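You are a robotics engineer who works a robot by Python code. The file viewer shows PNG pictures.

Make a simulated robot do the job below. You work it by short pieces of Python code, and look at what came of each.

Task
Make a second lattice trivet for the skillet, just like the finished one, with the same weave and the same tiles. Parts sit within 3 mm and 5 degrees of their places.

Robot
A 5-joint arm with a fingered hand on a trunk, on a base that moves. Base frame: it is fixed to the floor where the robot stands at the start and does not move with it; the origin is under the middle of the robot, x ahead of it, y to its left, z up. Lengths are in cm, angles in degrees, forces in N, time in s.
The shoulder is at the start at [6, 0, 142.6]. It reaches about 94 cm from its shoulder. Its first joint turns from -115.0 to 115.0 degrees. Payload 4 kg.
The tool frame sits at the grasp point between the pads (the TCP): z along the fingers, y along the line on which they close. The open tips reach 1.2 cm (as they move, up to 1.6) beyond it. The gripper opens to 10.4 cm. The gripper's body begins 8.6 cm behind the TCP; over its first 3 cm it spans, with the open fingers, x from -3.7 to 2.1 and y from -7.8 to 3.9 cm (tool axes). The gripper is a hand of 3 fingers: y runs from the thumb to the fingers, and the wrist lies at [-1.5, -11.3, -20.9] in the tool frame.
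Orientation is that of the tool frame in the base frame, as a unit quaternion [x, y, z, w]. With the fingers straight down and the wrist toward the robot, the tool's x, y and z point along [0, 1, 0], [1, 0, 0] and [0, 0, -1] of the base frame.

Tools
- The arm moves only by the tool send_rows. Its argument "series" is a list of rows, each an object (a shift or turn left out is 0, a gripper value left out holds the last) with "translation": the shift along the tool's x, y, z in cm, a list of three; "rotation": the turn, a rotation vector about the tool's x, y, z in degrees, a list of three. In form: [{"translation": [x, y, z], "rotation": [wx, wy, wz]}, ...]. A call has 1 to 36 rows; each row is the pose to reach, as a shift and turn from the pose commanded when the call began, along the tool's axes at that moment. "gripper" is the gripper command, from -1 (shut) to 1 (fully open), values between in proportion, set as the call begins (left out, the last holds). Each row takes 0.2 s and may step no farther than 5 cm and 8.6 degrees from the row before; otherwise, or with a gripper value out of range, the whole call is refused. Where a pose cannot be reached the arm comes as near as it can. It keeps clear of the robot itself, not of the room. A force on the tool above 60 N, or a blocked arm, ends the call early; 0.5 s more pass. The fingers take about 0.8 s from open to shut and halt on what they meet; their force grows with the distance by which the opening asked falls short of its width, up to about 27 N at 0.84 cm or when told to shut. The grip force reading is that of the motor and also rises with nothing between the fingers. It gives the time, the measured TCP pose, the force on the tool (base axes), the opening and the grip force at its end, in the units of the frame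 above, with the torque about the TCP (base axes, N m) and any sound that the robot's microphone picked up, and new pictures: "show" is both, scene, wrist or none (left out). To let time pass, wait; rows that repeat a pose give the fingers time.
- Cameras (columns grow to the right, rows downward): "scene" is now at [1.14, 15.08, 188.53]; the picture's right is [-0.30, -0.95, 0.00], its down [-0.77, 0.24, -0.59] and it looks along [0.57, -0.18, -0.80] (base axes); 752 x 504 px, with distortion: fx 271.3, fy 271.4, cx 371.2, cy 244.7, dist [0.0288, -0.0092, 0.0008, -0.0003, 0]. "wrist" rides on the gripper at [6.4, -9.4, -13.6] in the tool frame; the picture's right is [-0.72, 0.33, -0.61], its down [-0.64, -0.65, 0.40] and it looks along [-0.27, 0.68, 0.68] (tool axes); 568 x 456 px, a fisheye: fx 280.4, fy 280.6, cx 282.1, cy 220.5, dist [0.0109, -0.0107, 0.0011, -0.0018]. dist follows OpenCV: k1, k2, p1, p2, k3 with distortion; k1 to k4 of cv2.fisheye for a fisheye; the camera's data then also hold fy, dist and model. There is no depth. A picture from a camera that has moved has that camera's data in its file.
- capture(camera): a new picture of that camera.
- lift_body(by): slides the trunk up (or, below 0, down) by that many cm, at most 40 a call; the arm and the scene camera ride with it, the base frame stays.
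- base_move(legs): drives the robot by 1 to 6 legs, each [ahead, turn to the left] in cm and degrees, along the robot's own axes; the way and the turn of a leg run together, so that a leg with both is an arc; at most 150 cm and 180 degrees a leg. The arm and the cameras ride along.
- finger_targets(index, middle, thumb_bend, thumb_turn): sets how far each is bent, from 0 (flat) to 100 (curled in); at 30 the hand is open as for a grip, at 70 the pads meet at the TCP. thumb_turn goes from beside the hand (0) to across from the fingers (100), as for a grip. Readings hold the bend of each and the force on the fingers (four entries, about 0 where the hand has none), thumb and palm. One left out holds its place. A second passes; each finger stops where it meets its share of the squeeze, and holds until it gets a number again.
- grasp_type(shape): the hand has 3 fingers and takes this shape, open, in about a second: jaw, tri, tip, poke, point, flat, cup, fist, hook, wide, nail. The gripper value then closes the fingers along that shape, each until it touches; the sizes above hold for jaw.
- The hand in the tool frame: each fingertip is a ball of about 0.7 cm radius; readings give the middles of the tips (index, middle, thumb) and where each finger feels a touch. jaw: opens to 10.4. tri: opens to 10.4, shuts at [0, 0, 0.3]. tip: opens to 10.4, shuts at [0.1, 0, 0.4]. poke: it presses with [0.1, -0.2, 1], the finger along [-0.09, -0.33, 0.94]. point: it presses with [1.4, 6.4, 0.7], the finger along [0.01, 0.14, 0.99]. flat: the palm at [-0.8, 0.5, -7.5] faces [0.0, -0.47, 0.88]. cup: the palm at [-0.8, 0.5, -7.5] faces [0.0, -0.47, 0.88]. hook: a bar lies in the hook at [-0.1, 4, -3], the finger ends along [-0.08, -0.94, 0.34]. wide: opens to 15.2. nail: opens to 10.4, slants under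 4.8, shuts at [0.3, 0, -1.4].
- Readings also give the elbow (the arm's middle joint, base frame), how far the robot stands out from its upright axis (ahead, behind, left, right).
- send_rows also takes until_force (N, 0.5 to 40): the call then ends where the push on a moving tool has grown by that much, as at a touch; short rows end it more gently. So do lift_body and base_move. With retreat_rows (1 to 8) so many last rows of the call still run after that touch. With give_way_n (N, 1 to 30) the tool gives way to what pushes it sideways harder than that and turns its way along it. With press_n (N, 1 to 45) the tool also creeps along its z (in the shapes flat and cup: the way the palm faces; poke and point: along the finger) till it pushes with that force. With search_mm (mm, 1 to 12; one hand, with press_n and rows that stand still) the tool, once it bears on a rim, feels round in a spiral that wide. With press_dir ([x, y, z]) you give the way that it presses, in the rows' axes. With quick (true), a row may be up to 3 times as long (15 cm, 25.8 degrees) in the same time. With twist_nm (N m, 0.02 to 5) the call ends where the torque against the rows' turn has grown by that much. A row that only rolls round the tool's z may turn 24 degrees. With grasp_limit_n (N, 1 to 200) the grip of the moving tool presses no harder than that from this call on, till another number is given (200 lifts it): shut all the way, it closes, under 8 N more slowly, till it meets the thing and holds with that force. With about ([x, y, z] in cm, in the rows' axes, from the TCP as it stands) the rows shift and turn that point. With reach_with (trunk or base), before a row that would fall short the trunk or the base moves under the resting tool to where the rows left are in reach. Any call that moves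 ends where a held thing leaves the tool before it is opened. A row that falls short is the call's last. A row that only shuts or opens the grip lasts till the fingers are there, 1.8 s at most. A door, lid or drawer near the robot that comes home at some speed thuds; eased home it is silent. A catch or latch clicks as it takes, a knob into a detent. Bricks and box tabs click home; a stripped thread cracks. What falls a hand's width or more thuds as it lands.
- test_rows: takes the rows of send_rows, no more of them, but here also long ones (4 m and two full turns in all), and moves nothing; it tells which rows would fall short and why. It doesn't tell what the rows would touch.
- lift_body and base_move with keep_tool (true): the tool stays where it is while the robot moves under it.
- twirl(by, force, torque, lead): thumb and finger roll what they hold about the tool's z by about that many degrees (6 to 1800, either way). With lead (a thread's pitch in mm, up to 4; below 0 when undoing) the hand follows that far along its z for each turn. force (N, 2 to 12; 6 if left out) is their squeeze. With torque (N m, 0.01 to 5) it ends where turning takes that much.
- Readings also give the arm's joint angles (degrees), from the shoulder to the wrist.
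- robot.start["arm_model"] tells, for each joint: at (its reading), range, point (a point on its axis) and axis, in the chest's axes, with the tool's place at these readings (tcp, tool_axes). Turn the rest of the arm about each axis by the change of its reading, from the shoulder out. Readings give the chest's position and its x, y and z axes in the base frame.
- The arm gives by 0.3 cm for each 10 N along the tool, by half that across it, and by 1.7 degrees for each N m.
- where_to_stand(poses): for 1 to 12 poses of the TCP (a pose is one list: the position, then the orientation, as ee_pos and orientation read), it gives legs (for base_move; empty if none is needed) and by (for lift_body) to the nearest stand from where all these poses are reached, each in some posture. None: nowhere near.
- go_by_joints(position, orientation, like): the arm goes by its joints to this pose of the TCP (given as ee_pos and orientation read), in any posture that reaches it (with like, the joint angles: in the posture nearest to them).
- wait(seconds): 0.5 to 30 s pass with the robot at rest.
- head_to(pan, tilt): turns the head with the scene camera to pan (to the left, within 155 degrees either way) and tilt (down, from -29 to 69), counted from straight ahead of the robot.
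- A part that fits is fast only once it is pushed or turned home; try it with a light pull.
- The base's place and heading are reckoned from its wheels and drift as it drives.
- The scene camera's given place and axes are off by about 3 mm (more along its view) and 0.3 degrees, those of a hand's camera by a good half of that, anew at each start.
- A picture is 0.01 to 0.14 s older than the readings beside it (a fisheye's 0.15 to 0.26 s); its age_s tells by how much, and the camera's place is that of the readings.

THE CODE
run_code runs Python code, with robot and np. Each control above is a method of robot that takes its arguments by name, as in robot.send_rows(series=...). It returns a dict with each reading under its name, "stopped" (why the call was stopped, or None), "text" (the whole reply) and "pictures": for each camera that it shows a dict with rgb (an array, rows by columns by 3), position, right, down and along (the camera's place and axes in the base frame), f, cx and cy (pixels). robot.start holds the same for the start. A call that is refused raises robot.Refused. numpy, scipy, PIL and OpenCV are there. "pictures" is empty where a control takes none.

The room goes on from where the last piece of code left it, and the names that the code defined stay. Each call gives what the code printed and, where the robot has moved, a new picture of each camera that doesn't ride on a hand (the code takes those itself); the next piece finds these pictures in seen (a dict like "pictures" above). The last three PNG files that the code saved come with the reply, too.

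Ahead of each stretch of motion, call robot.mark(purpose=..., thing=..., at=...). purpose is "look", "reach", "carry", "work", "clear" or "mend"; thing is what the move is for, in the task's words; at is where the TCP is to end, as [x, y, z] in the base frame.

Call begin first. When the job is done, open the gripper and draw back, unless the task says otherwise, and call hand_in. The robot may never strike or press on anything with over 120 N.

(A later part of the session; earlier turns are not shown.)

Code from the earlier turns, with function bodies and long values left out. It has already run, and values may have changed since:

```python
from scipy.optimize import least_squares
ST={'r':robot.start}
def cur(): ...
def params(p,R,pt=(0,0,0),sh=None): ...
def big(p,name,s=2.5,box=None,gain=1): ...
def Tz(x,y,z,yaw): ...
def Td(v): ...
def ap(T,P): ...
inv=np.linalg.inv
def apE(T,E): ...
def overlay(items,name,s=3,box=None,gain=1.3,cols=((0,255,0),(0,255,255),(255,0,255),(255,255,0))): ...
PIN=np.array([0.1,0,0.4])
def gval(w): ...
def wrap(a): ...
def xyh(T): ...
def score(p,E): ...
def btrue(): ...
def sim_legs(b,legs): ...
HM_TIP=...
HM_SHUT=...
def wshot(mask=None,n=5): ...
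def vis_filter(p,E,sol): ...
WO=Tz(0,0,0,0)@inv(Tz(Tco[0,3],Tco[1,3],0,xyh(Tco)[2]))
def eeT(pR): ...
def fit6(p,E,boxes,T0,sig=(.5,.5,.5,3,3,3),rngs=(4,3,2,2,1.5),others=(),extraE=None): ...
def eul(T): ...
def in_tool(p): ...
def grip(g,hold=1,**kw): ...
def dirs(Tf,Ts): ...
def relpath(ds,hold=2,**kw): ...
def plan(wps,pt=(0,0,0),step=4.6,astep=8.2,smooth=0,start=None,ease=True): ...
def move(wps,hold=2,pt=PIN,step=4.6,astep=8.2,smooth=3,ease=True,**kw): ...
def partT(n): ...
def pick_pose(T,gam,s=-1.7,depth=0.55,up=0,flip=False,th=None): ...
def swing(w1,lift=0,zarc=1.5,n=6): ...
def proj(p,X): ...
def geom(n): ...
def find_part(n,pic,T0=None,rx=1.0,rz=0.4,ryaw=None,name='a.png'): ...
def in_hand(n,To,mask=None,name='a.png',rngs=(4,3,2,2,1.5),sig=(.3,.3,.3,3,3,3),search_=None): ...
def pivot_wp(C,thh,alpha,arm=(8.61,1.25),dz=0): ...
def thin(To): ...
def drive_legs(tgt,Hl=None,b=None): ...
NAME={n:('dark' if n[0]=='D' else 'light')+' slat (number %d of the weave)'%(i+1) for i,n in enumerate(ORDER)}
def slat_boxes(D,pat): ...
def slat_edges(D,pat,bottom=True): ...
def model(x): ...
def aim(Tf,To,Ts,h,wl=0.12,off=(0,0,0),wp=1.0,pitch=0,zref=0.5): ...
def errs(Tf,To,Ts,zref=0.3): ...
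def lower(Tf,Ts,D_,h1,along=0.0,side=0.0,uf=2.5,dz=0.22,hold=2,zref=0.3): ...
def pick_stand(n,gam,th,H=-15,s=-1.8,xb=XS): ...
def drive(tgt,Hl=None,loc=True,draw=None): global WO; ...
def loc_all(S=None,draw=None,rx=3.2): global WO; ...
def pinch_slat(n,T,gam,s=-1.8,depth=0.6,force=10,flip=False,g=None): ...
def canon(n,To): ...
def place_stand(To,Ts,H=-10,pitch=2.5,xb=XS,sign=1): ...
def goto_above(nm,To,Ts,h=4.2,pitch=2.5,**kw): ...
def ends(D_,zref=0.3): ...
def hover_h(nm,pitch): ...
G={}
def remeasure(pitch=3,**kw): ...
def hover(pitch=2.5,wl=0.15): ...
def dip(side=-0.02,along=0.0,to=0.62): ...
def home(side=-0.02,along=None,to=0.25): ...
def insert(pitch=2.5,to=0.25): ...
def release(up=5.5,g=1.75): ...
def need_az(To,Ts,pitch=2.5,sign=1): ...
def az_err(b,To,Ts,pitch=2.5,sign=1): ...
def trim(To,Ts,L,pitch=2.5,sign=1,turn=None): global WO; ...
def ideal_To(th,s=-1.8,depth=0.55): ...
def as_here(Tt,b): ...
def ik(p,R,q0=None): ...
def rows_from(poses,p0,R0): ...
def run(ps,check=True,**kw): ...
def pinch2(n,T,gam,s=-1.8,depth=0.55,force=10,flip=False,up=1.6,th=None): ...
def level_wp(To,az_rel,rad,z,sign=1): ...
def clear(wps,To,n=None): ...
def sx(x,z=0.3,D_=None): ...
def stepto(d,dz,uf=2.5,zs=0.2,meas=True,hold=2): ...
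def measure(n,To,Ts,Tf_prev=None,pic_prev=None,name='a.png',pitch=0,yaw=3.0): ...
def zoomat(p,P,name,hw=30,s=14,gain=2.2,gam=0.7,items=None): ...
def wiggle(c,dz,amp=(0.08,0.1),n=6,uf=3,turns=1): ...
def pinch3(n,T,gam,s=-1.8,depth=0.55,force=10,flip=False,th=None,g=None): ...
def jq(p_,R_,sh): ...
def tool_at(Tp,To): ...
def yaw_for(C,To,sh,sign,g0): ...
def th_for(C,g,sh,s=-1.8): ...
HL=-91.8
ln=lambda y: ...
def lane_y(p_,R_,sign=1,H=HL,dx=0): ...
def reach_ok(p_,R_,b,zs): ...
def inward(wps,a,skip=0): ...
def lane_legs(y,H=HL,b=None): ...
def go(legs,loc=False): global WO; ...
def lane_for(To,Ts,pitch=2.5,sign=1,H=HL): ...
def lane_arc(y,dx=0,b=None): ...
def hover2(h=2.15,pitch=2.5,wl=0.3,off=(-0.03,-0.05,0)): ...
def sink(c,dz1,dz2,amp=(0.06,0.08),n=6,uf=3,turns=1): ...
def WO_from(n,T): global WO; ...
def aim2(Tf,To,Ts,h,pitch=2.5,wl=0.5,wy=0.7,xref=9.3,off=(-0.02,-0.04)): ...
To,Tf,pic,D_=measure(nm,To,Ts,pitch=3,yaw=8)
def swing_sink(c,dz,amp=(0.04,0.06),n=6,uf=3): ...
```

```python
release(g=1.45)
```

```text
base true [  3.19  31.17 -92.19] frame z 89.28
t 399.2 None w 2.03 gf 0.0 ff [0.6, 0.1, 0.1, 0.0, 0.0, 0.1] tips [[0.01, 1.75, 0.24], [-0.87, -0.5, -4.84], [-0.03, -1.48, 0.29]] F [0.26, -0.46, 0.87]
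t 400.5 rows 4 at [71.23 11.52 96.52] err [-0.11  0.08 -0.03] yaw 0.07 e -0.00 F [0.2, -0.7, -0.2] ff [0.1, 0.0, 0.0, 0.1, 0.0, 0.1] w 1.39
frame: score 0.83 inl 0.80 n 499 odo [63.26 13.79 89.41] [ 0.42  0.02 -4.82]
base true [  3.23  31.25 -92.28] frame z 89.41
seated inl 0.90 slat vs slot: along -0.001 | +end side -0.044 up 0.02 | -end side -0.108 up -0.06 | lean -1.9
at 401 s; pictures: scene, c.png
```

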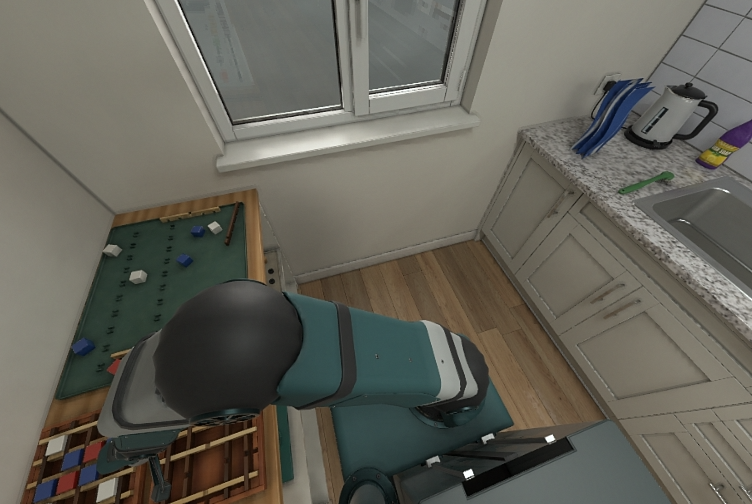

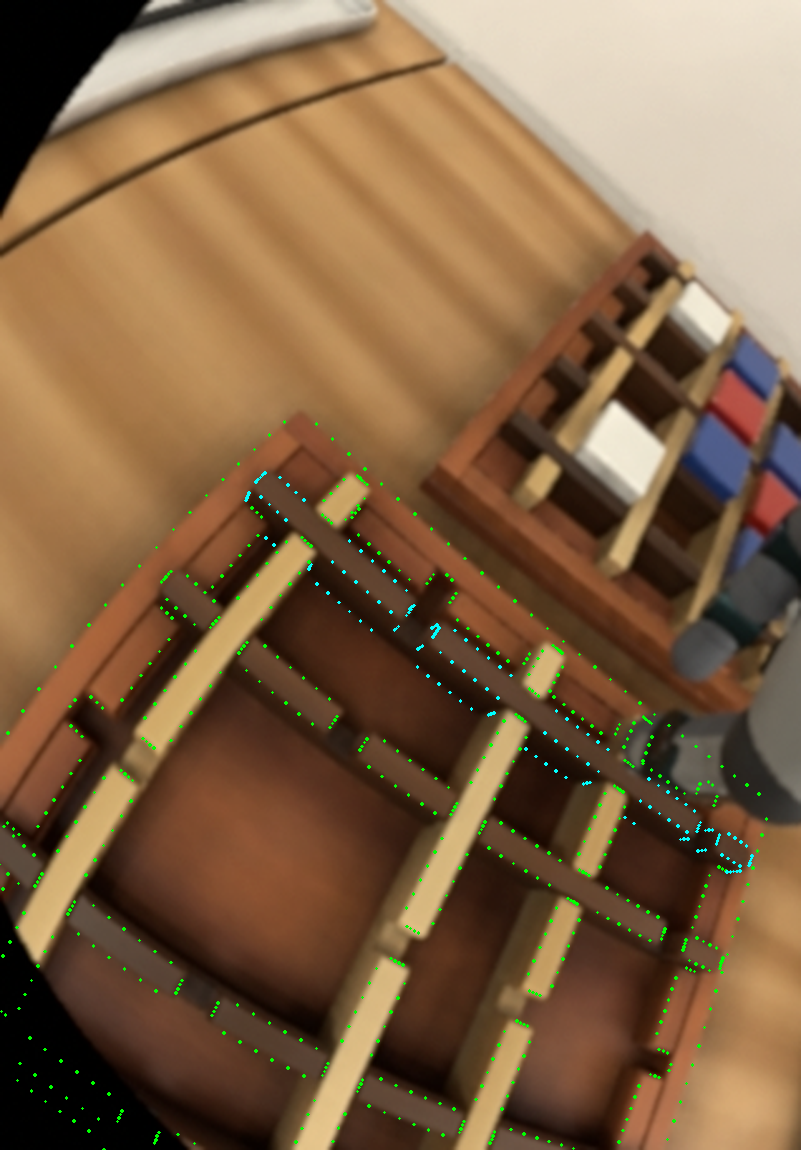

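```python
tg=pick_stand('L2',-90,37.5,H=-28,s=-1.8,xb=lambda y:ln(y)+3.4)
def in_legs(tg,b=None):
    b=btrue() if b is None else b; HLn=HL if b[2]<0 else HL+180
    def legs(v): return [[v[0],v[1]],[v[2],wrap(tg[2]-b[2]-v[1])]]
    def res(v):
        m=sim_legs(b,legs(v)[:1]); return np.r_[sim_legs(b,legs(v))[:2]-tg[:2],m[0]-ln(m[1])+0.3]
    v=least_squares(res,[(tg[1]-b[1])*np.sign(np.sin(np.radians(b[2]))),0.1,6]).x; return legs(v)
print(in_legs(tg))
robot.mark(purpose='reach',thing=NAME['L2'],at=list(ap(inv(WO),[57.1,-60.1,95])))
go(in_legs(tg),loc=True); w=pick_pose(partT('L2'),-90,s=-1.8,up=6)
```

```text
L2 stand (array([6.49, 6.1 ]), np.float64(-57.37207648242997), np.float64(60.10822290746283), np.float64(105.70852695455382))
[[np.float64(19.385560485804643), np.float64(3.0216326068929327)], [np.float64(7.096653425308088), np.float64(61.25645446703976)]]
legs [[19.4, 3.0], [7.1, 61.3]] stopped None plan [  6.49   6.1  -28.  ] odo [  6.46   5.91 -28.98]
loc score 0.38 inl 0.82 base true [  6.31   6.18 -27.47]
theta 37.5 (free 37.5) lean 0.0 wrist dist 60.6 [ 63.67 -65.32  89.77]
at 405 s; pictures: scene
```

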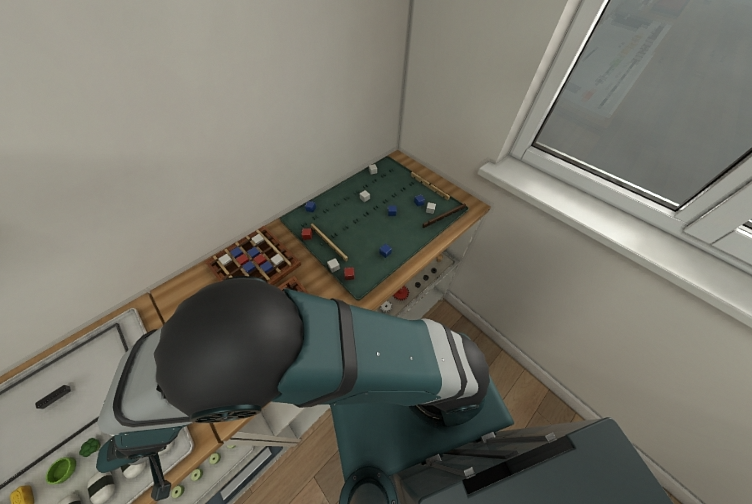

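```python
wps=inward(swing(w,zarc=1.5,n=8),6); ps=plan(wps,PIN,4.6,8.2,3); print(np.round([ap(WO,p_) for p_,_ in ps[::4]]).tolist())
robot.mark(purpose='reach',thing=NAME['L2'],at=list(w[0])); move(wps,hold=3,gripper=gval(1.95))
pic=wshot(HM_TIP); T=find_part('L2',pic,rx=1.5); big(pic,'b.png',2.2)
```

```text
[[46.0, 50.0, 97.0], [58.0, 38.0, 98.0], [67.0, 23.0, 98.0], [73.0, 6.0, 98.0], [74.0, -12.0, 98.0], [72.0, -29.0, 97.0], [66.0, -46.0, 97.0], [58.0, -58.0, 96.0]]
t 412.4 rows 31 at [ 64.07 -65.2   95.82] err [0.4  0.13 0.05] yaw 0.34 e -0.21 F [-0.06, -0.12, 0.06] ff [0.0, 0.0, 0.0, 0.0, 0.1, 0.0] w 1.74
L2 score 0.75 inl 0.96 n 122 [ 65.64 -65.21  88.46] [ 0.15  0.03 -6.84] moved [0.14 0.35 0.1 ]
at 412 s; pictures: scene, a.png, b.png
```

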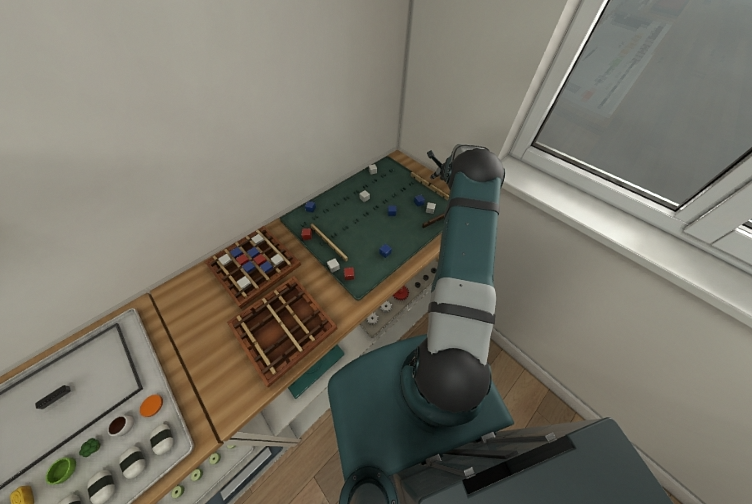

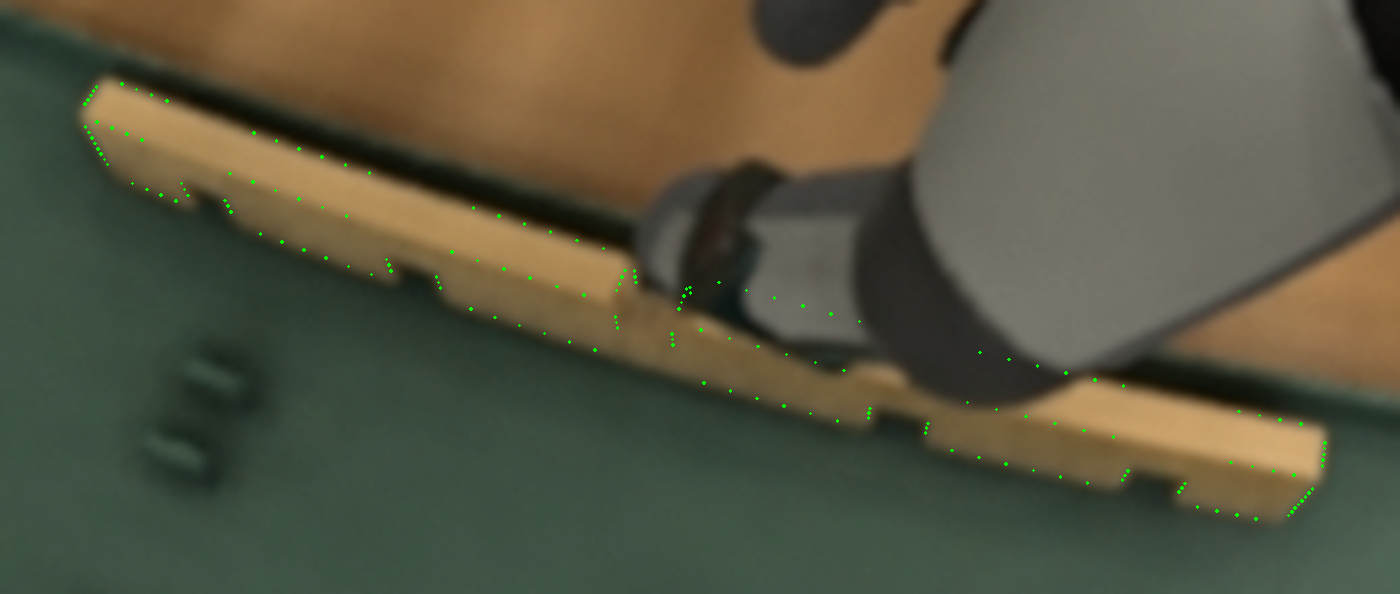

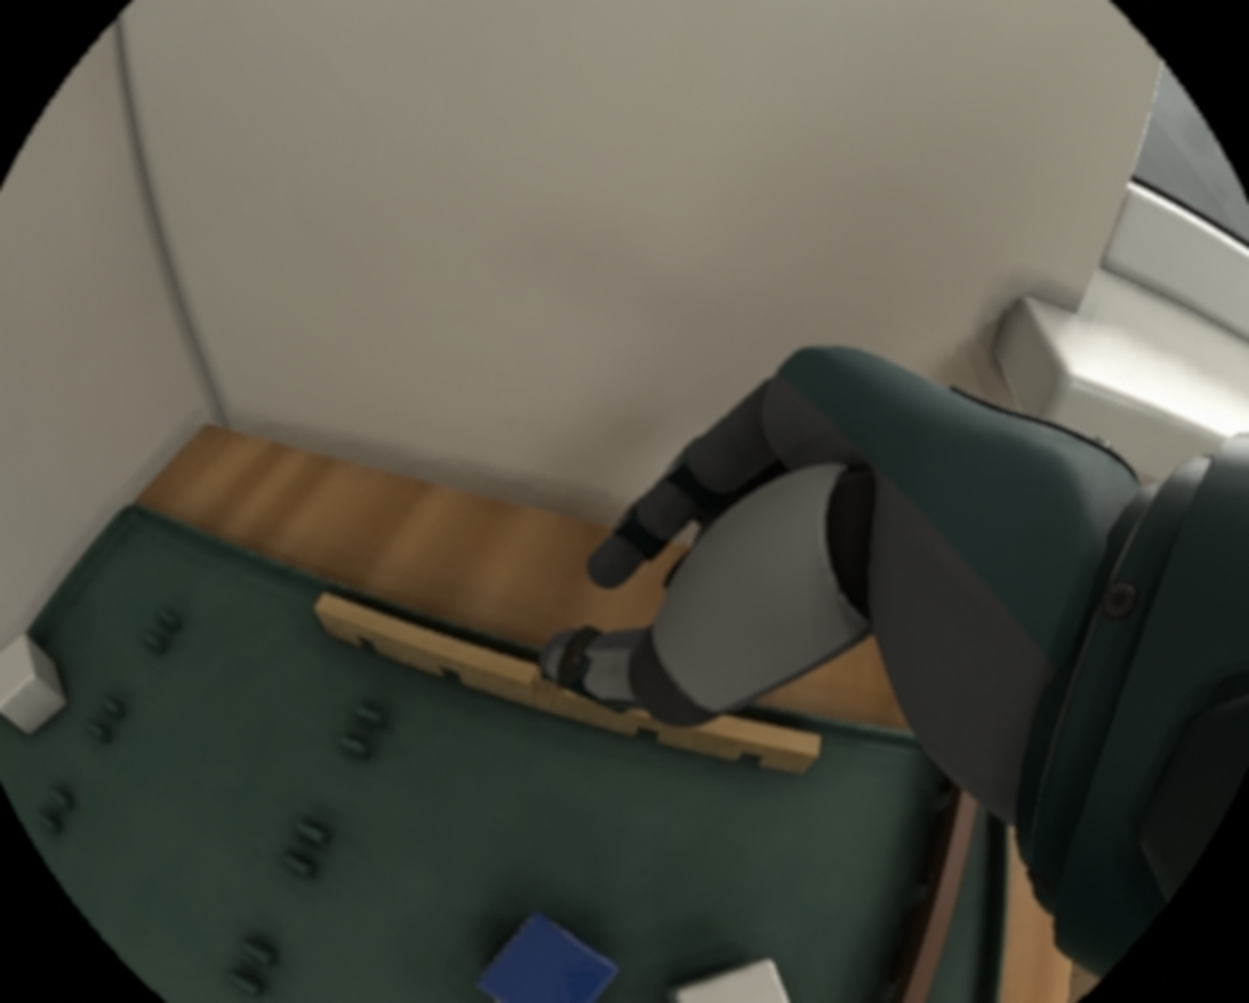

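```python
To=pinch3('L2',T,-90,s=-1.8,depth=0.52)
robot.mark(purpose='carry',thing=NAME['L2'],at=list(ap(inv(WO),[50,21.4,95])))
nm,To,Ts=canon('L2',To)
w=level_wp(To,32,55,97.5); wps=swing(w,lift=5,zarc=0.5,n=5); clear(wps,To)
```

```text
theta 38.0 (free 38.0) lean 0.0 wrist dist 61.4 [ 63.85 -64.99  89.9 ]
STOPPED stopped in row 15: the force on the tool changed by as much as was asked; the commanded pose now lies on the row's line, as far along as the tool got
t 416.2 rows 14 at [ 63.61 -65.25  90.2 ] err [-0.24 -0.26  0.3 ] yaw -0.13 e -0.05 F [-0.5, 0.4, 0.5] ff [1.6, 0.0, 0.0, 0.1, 0.0, 0.0] w 1.83
Traceback (most recent call last):
  File "code143", line 1, in <module>
    To=pinch3('L2',T,-90,s=-1.8,depth=0.52)
  File "code109", line 5, in pinch3
    if r['stopped']: raise Exception('touched on the way down')
                     ^^^^^^^^^^^^^^^^^^^^^^^^^^^^^^^^^^^^^^^^^^
Exception: touched on the way down
at 416 s; pictures: scene
```

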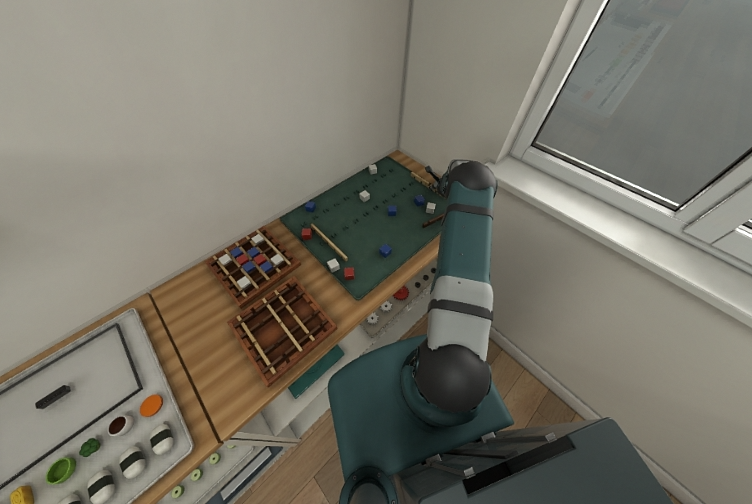

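```python
To,pic=in_hand('L2',inv(eeT(cur()))@T,search_=(0,0),sig=(.3,.3,.3,.5,.5,1),name='b.png'); print(ST['r']['fingertips']); print([l for l in ST['r']['text'].split('\n') if 'touch' in l])
big(pic,'a.png',6,(170,170,400,350),1.8)
```

```text
in hand: score 0.79 inl 0.92 n 106 pinch in part [-1.84 -0.16  1.68] world angles [ 0.23  0.07 -6.76]
[[0.03, 1.57, 0.34], [-0.93, -0.36, -4.71], [-0.01, -1.81, 0.31]]
['touch: [[-0.37, 1.79, 0.96], -, -]']
at 416 s; pictures: b.png, a.png
```

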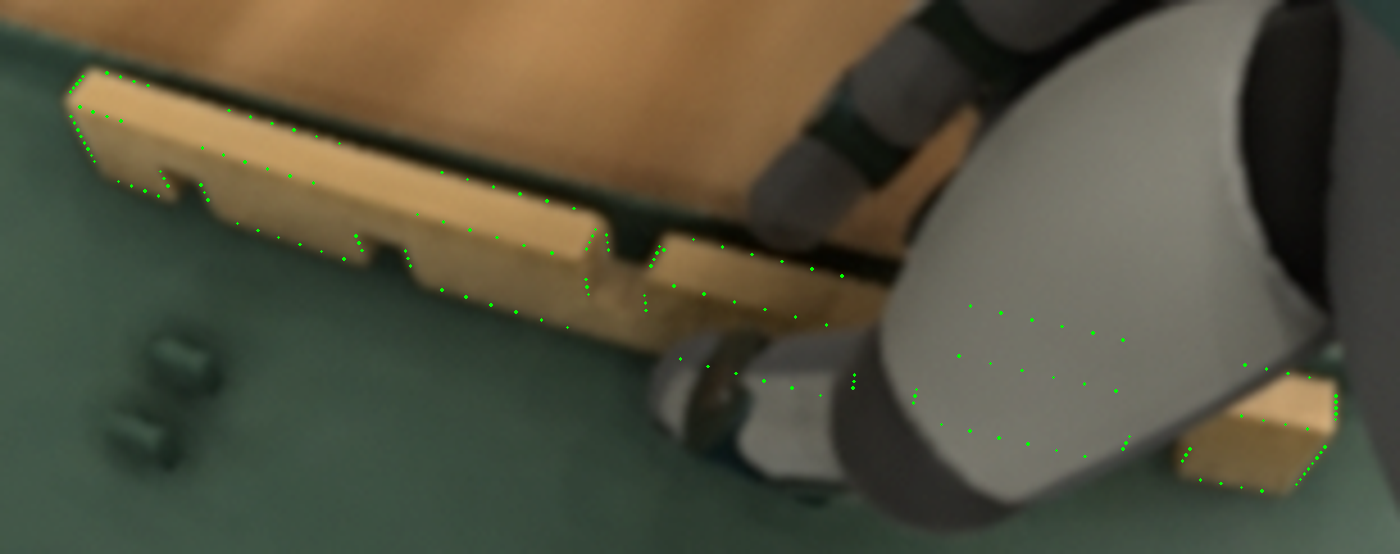

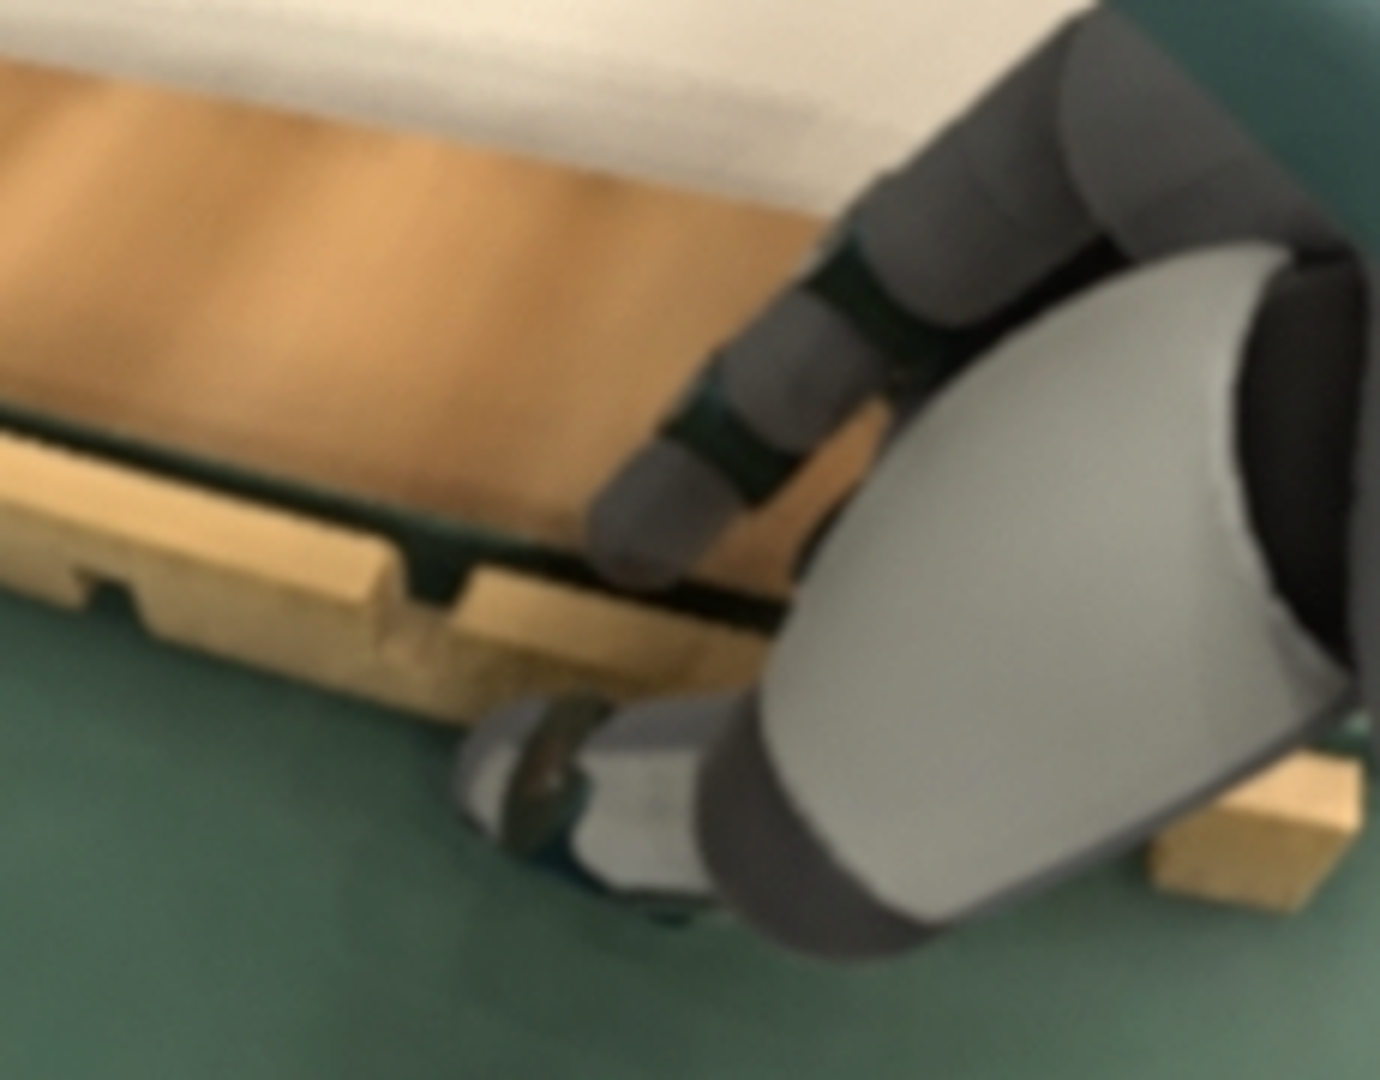

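```python
robot.mark(purpose='mend',thing=NAME['L2'],at=list(params(*cur(),PIN)[0]+[0,0.2,-0.25]))
R=(eeT(cur())@To)[:3,:3]; e0=eeT(cur())
r=relpath([R@np.array(v) for v in [(0,0.12,0.03),(0,0.23,0),(0,0.23,0),(0,0.23,-0.12),(0,0.23,-0.24)]],hold=2,until_force=2.5,gripper=gval(1.35))
To,pic=in_hand('L2',inv(eeT(cur()))@e0@To,search_=(0,0),sig=(.3,.3,.3,.5,.5,1),name='b.png'); print(ST['r']['fingertips'])
```

```text
STOPPED stopped in row 3: the force on the tool changed by as much as was asked; the commanded pose now lies on the row's line, as far along as the tool got
t 417.2 moved [-0.08 -0.17 -0.15] z 90.05 F [-1.7, -3.6, -0.1] ff [6.5, 0.0, 0.0, 0.0, 3.3, 0.1] w 1.42
in hand: score 0.53 inl 0.67 n 72 pinch in part [-1.8   0.06  1.39] world angles [ 0.41 -0.02 -5.37]
[[0.06, 1.23, 0.43], [-0.81, -0.31, -5.31], [0.15, -0.66, 0.02]]
at 417 s; pictures: scene, b.png
```

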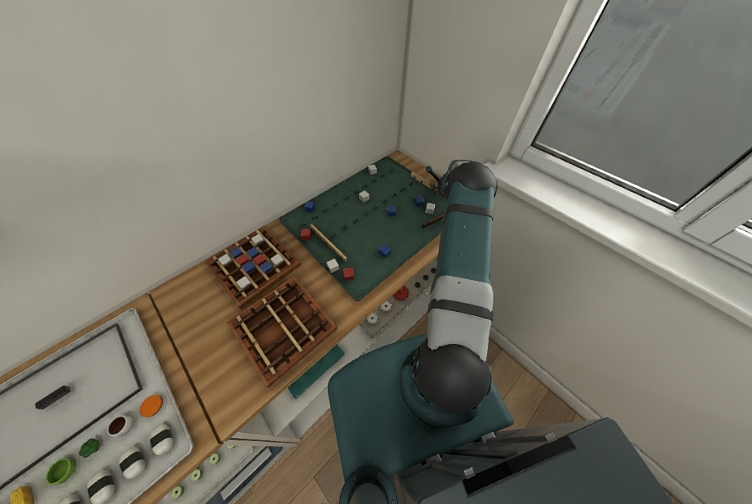

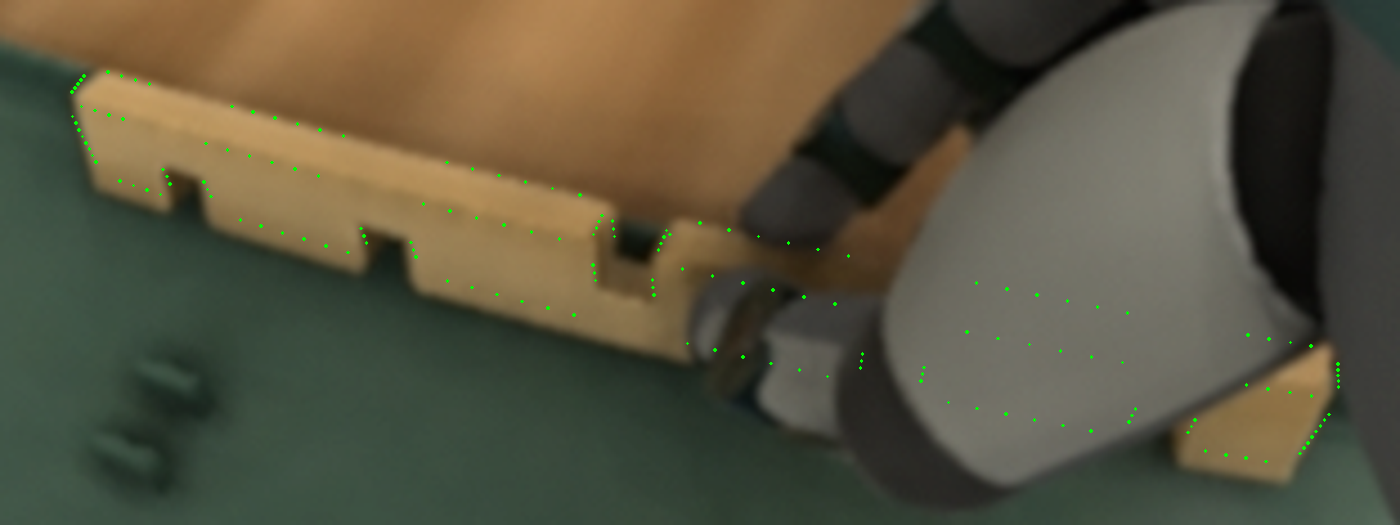

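```python
pic=wshot(HM_SHUT,n=8); p=in_tool(pic); E,bx=geom('L2'); T0=inv(eeT(cur()))@T; best=[]
for ln_ in np.arange(0,41,4):
    for dy in np.arange(-.6,.61,.15):
        for yw in (-2,0,2):
            Tq=T0@Tz(0,-0.42+dy,0,yw)@Td([0,0,0,ln_,0,0])@Tz(0,0.42,0,0); best.append((score(p,vis_filter(p,apE(Tq,E),[(Tq,bx)])),ln_,dy,yw,Tq))
best.sort(key=lambda b:-b[0]); print([b[:4] for b in best[:3]])
To,info,m=fit6(p,E,bx,best[0][4],sig=(.3,.3,.3,4,2,2)); overlay(m,'b.png',gain=1.5); print(info['inl'],eul(eeT(cur())@To),(inv(T0)@To)[:3,3])
tp=np.array(ST['r']['fingertips']); print('tips in slat',ap(inv(To),tp[[0,2]]),'tips vs old pose',ap(inv(T0),tp[[0,2]])); print([l for l in ST['r']['text'].split('\n') if 'touch' in l])
```

```text
[(np.float64(0.39897392404848), np.int64(12), np.float64(-0.1499999999999999), 0), (np.float64(0.3916370837589302), np.int64(4), np.float64(-0.29999999999999993), 0), (np.float64(0.3890971592593374), np.int64(8), np.float64(-0.1499999999999999), 0)]
0.9405940594059405 [15.8  -0.07 -5.44] [-0.24 -0.17  0.06]
tips in slat [[-1.96 -1.01  1.83]
 [-1.96  0.92  1.69]] tips vs old pose [[-2.17 -1.68  1.54]
 [-2.21  0.21  1.92]]
['touch: [[-0.2, 1.07, 0.72], -, [-0.01, -0.15, 0.19]]']
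at 417 s; pictures: b.png
```

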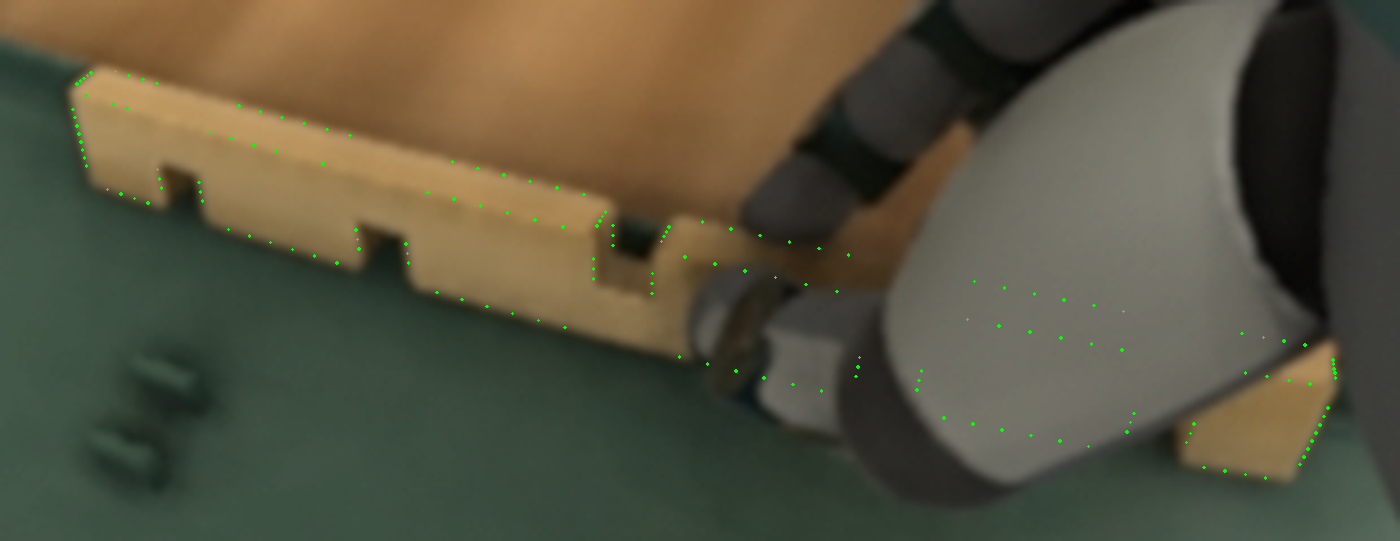

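```python
R=T[:3,:3]; e0=eeT(cur())
r=relpath([R@np.array(v) for v in [(0,0,0),(0,0,0),(0,0.05,0.2),(0.1,0.2,0.45),(0.2,0.35,0.65)]],hold=3,gripper=gval(1.85))
To,pic=in_hand('L2',inv(eeT(cur()))@T,mask=HM_TIP,search_=(0,2),sig=(.3,.3,.3,2,.5,1),name='b.png'); print(ST['r']['fingertips'])
```

```text
t 419.1 moved [0.14 0.59 0.71] z 90.76 F [-0.14, -0.22, 0.25] ff [0.0, 0.1, 0.0, 0.1, 0.1, 0.0] w 1.84
in hand: score 0.79 inl 0.93 n 113 pinch in part [-1.65  0.22  2.33] world angles [ 0.31 -0.05 -5.46]
[[0.07, 1.61, 0.35], [-0.9, -0.39, -4.71], [0.05, -1.7, 0.25]]
at 419 s; pictures: scene, b.png
```

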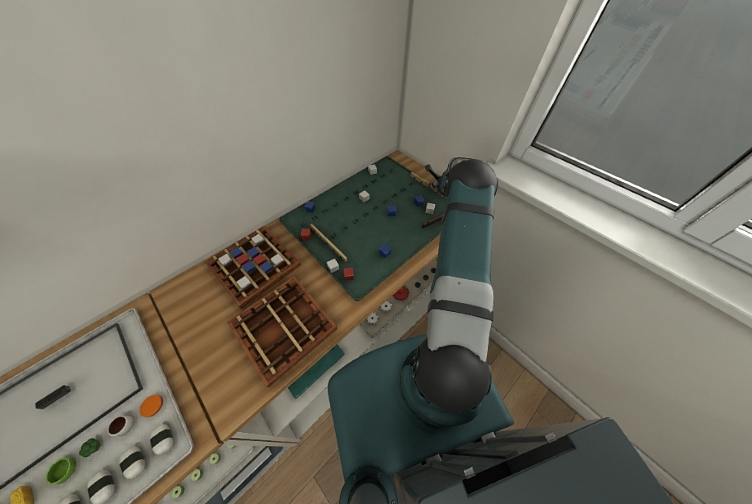

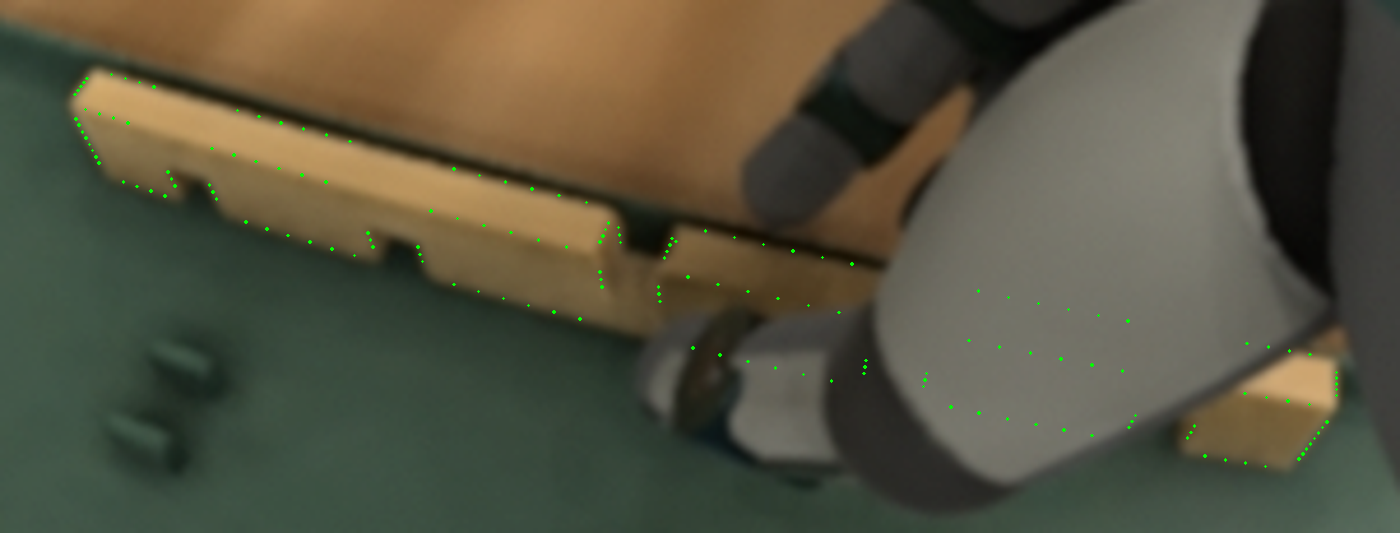

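```python
R=(eeT(cur())@To)[:3,:3]; e0=eeT(cur()); d=np.array([-0.12,-0.12,0])
r=relpath([R@v for v in [d*.5,d,d]+[d+[0,0,-z] for z in (0.2,0.4,0.6,0.78)]],hold=2,until_force=2.0,gripper=gval(1.35))
To,pic=in_hand('L2',inv(eeT(cur()))@e0@To,search_=(0,0),sig=(.3,.3,.3,2,.5,1),name='b.png'); print(ST['r']['fingertips'])
```

```text
STOPPED stopped in row 8: the force on the tool changed by as much as was asked; the commanded pose now lies on the row's line, as far along as the tool got
t 421.6 moved [ 0.06 -0.15 -0.4 ] z 90.36 F [0.0, 0.0, 1.5] ff [1.5, 0.0, 0.0, 0.1, 0.1, 0.0] w 1.04
in hand: score 0.79 inl 0.92 n 105 pinch in part [-1.66  0.16  1.86] world angles [ 0.23  0.   -5.47]
[[0.11, 1.32, 0.38], [-0.9, -0.39, -4.71], [0.02, -1.53, 0.26]]
at 422 s; pictures: scene, b.png
```

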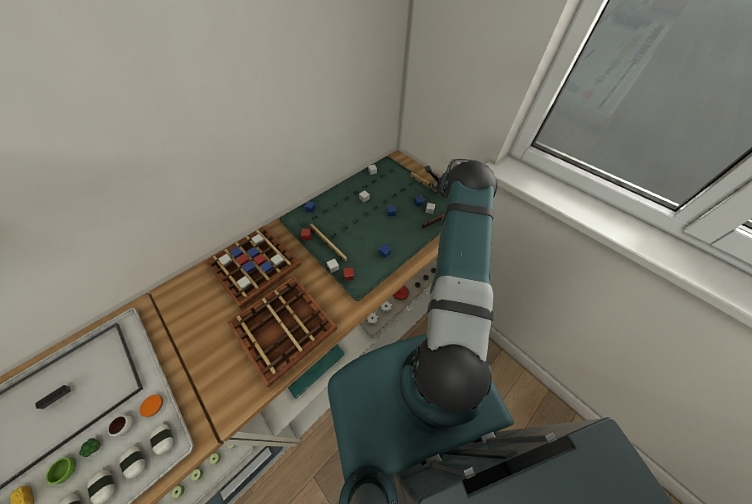

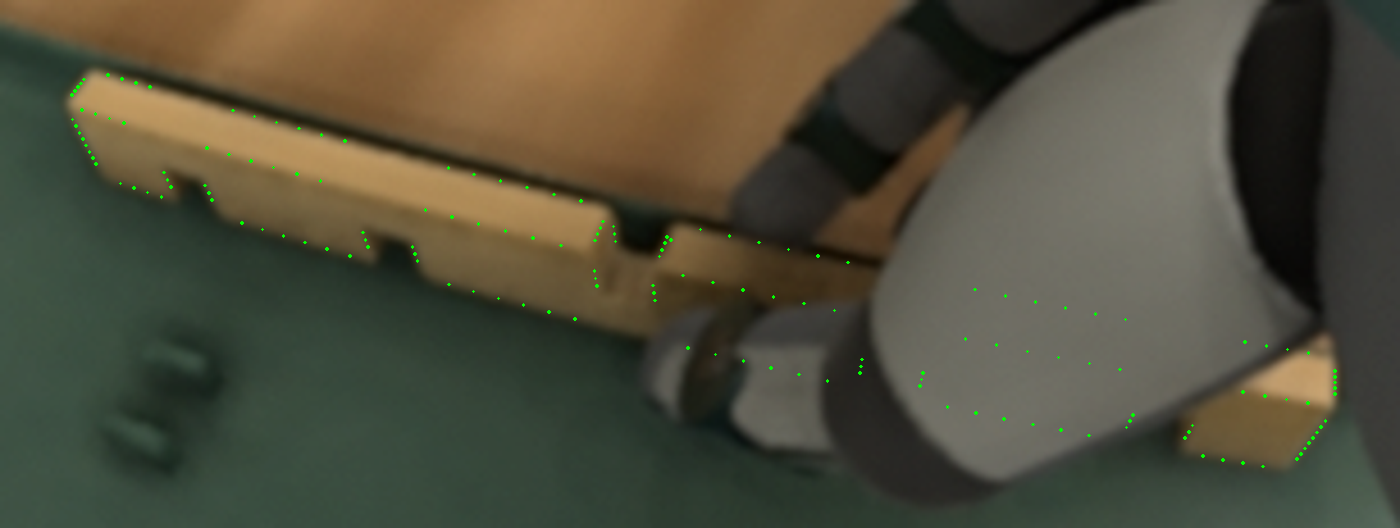

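```python
print([l for l in ST['r']['text'].split('\n') if 'touch' in l]); r=ST['r']; tc=r.get('touch'); print(tc, r['ft_torque'])
c=np.array(tc[0]); print('contact in slat',ap(inv(To),c),'tip',ap(inv(To),np.array(r['fingertips'][0])))
pic=wshot(HM_SHUT,n=10); p=in_tool(pic); a=zoomat(p,ap(To,[0,-1,1.2]),'a.png',hw=48,s=12,gain=1.6,gam=0.6)
```

```text
['touch: [[-0.46, 1.38, 1.11], -, -]']
[[-0.46, 1.38, 1.11], None, None] [-0.05, -0.02, -0.01]
contact in slat [-1.79 -1.21  0.95] tip [-1.79 -1.15  1.88]
at 422 s; pictures: a.png
```

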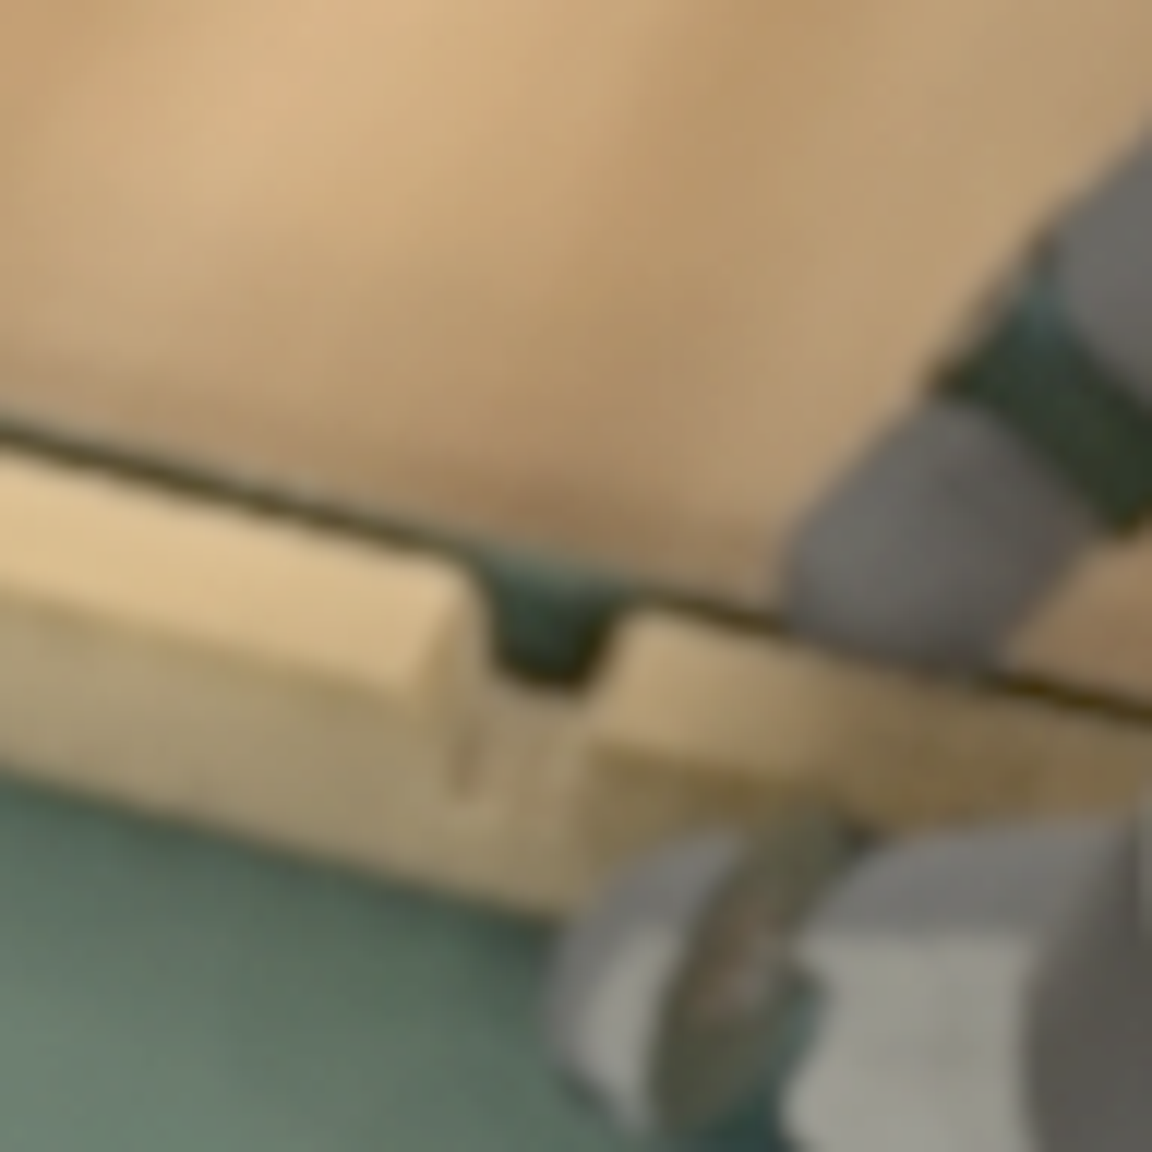

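```python
grip(-1,grasp_limit_n=6,hold=2)
To,pic=in_hand('L2',To,search_=(0,2),sig=(.3,.3,.3,4,.5,1),name='b.png'); r=ST['r']; print(r['touch'],[ap(inv(To),np.array(c)) for c in r['touch'] if c])
```

```text
t 422.9 None w 0.15 gf 5.9 ff [6.2, 0.1, 0.0, 0.0, 6.0, 0.1] tips [[0.05, 0.93, 0.49], [-0.88, -0.4, -5.27], [-0.05, -0.97, 0.36]] F [0.07, -0.05, 0.1]
in hand: score 0.79 inl 0.93 n 104 pinch in part [-1.64 -0.07  1.79] world angles [ 0.01  0.11 -4.13]
[[0.01, 0.35, 0.4], None, [0.07, -0.48, 0.29]] [array([-1.75, -0.41,  1.73]), array([-1.68,  0.42,  1.86])]
at 423 s; pictures: scene, b.png
```

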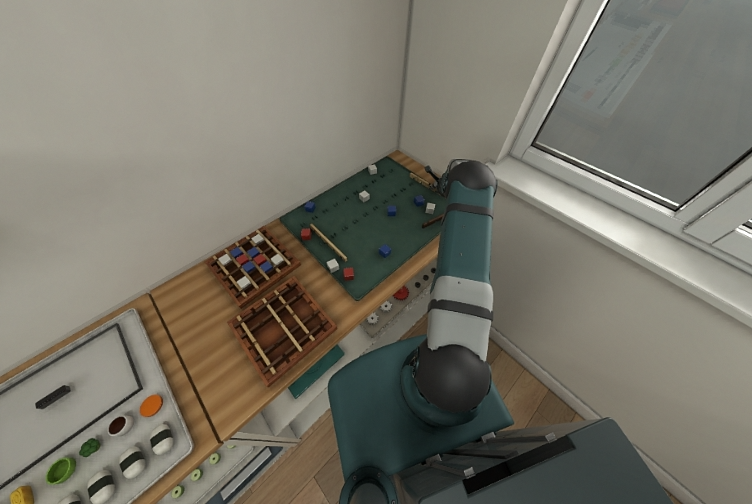

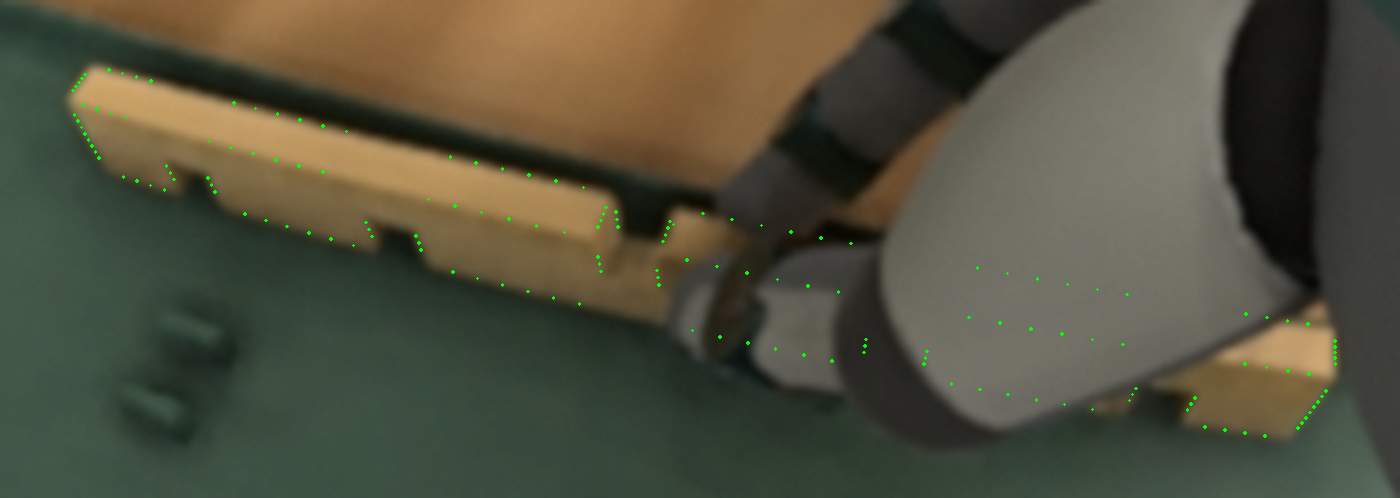

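```python
R=(eeT(cur())@To)[:3,:3]; R=Tz(0,0,0,xyh(eeT(cur())@To)[2])[:3,:3]
robot.mark(purpose='mend',thing=NAME['L2'],at=list(params(*cur(),PIN)[0]+R@np.array([0,1.7,0])))
r=relpath([R@np.array(v) for v in [(0,0.1,0.2),(0,0.5,0.35),(0,1.1,0.35),(0,1.6,0.25),(0,1.7,0.1),(0,1.7,-0.02),(0,1.7,-0.12)]],hold=2,until_force=1.5)
To,pic=in_hand('L2',To,search_=(2,3),sig=(.3,.3,.3,4,1.5,2),name='b.png'); print((eeT(cur())@To)[:3,3],T[:3,3])
```

```text
t 424.9 moved [ 0.14  1.65 -0.13] z 90.20 F [0.21, 0.1, 0.54] ff [6.4, 0.0, 0.0, 0.0, 6.0, 0.0] w 0.08
in hand: score 0.76 inl 0.96 n 100 pinch in part [-1.7  -0.09  1.74] world angles [-2.1  -0.   -2.56]
[ 65.59 -63.35  88.45] [ 65.64 -65.21  88.46]
at 425 s; pictures: scene, b.png
```

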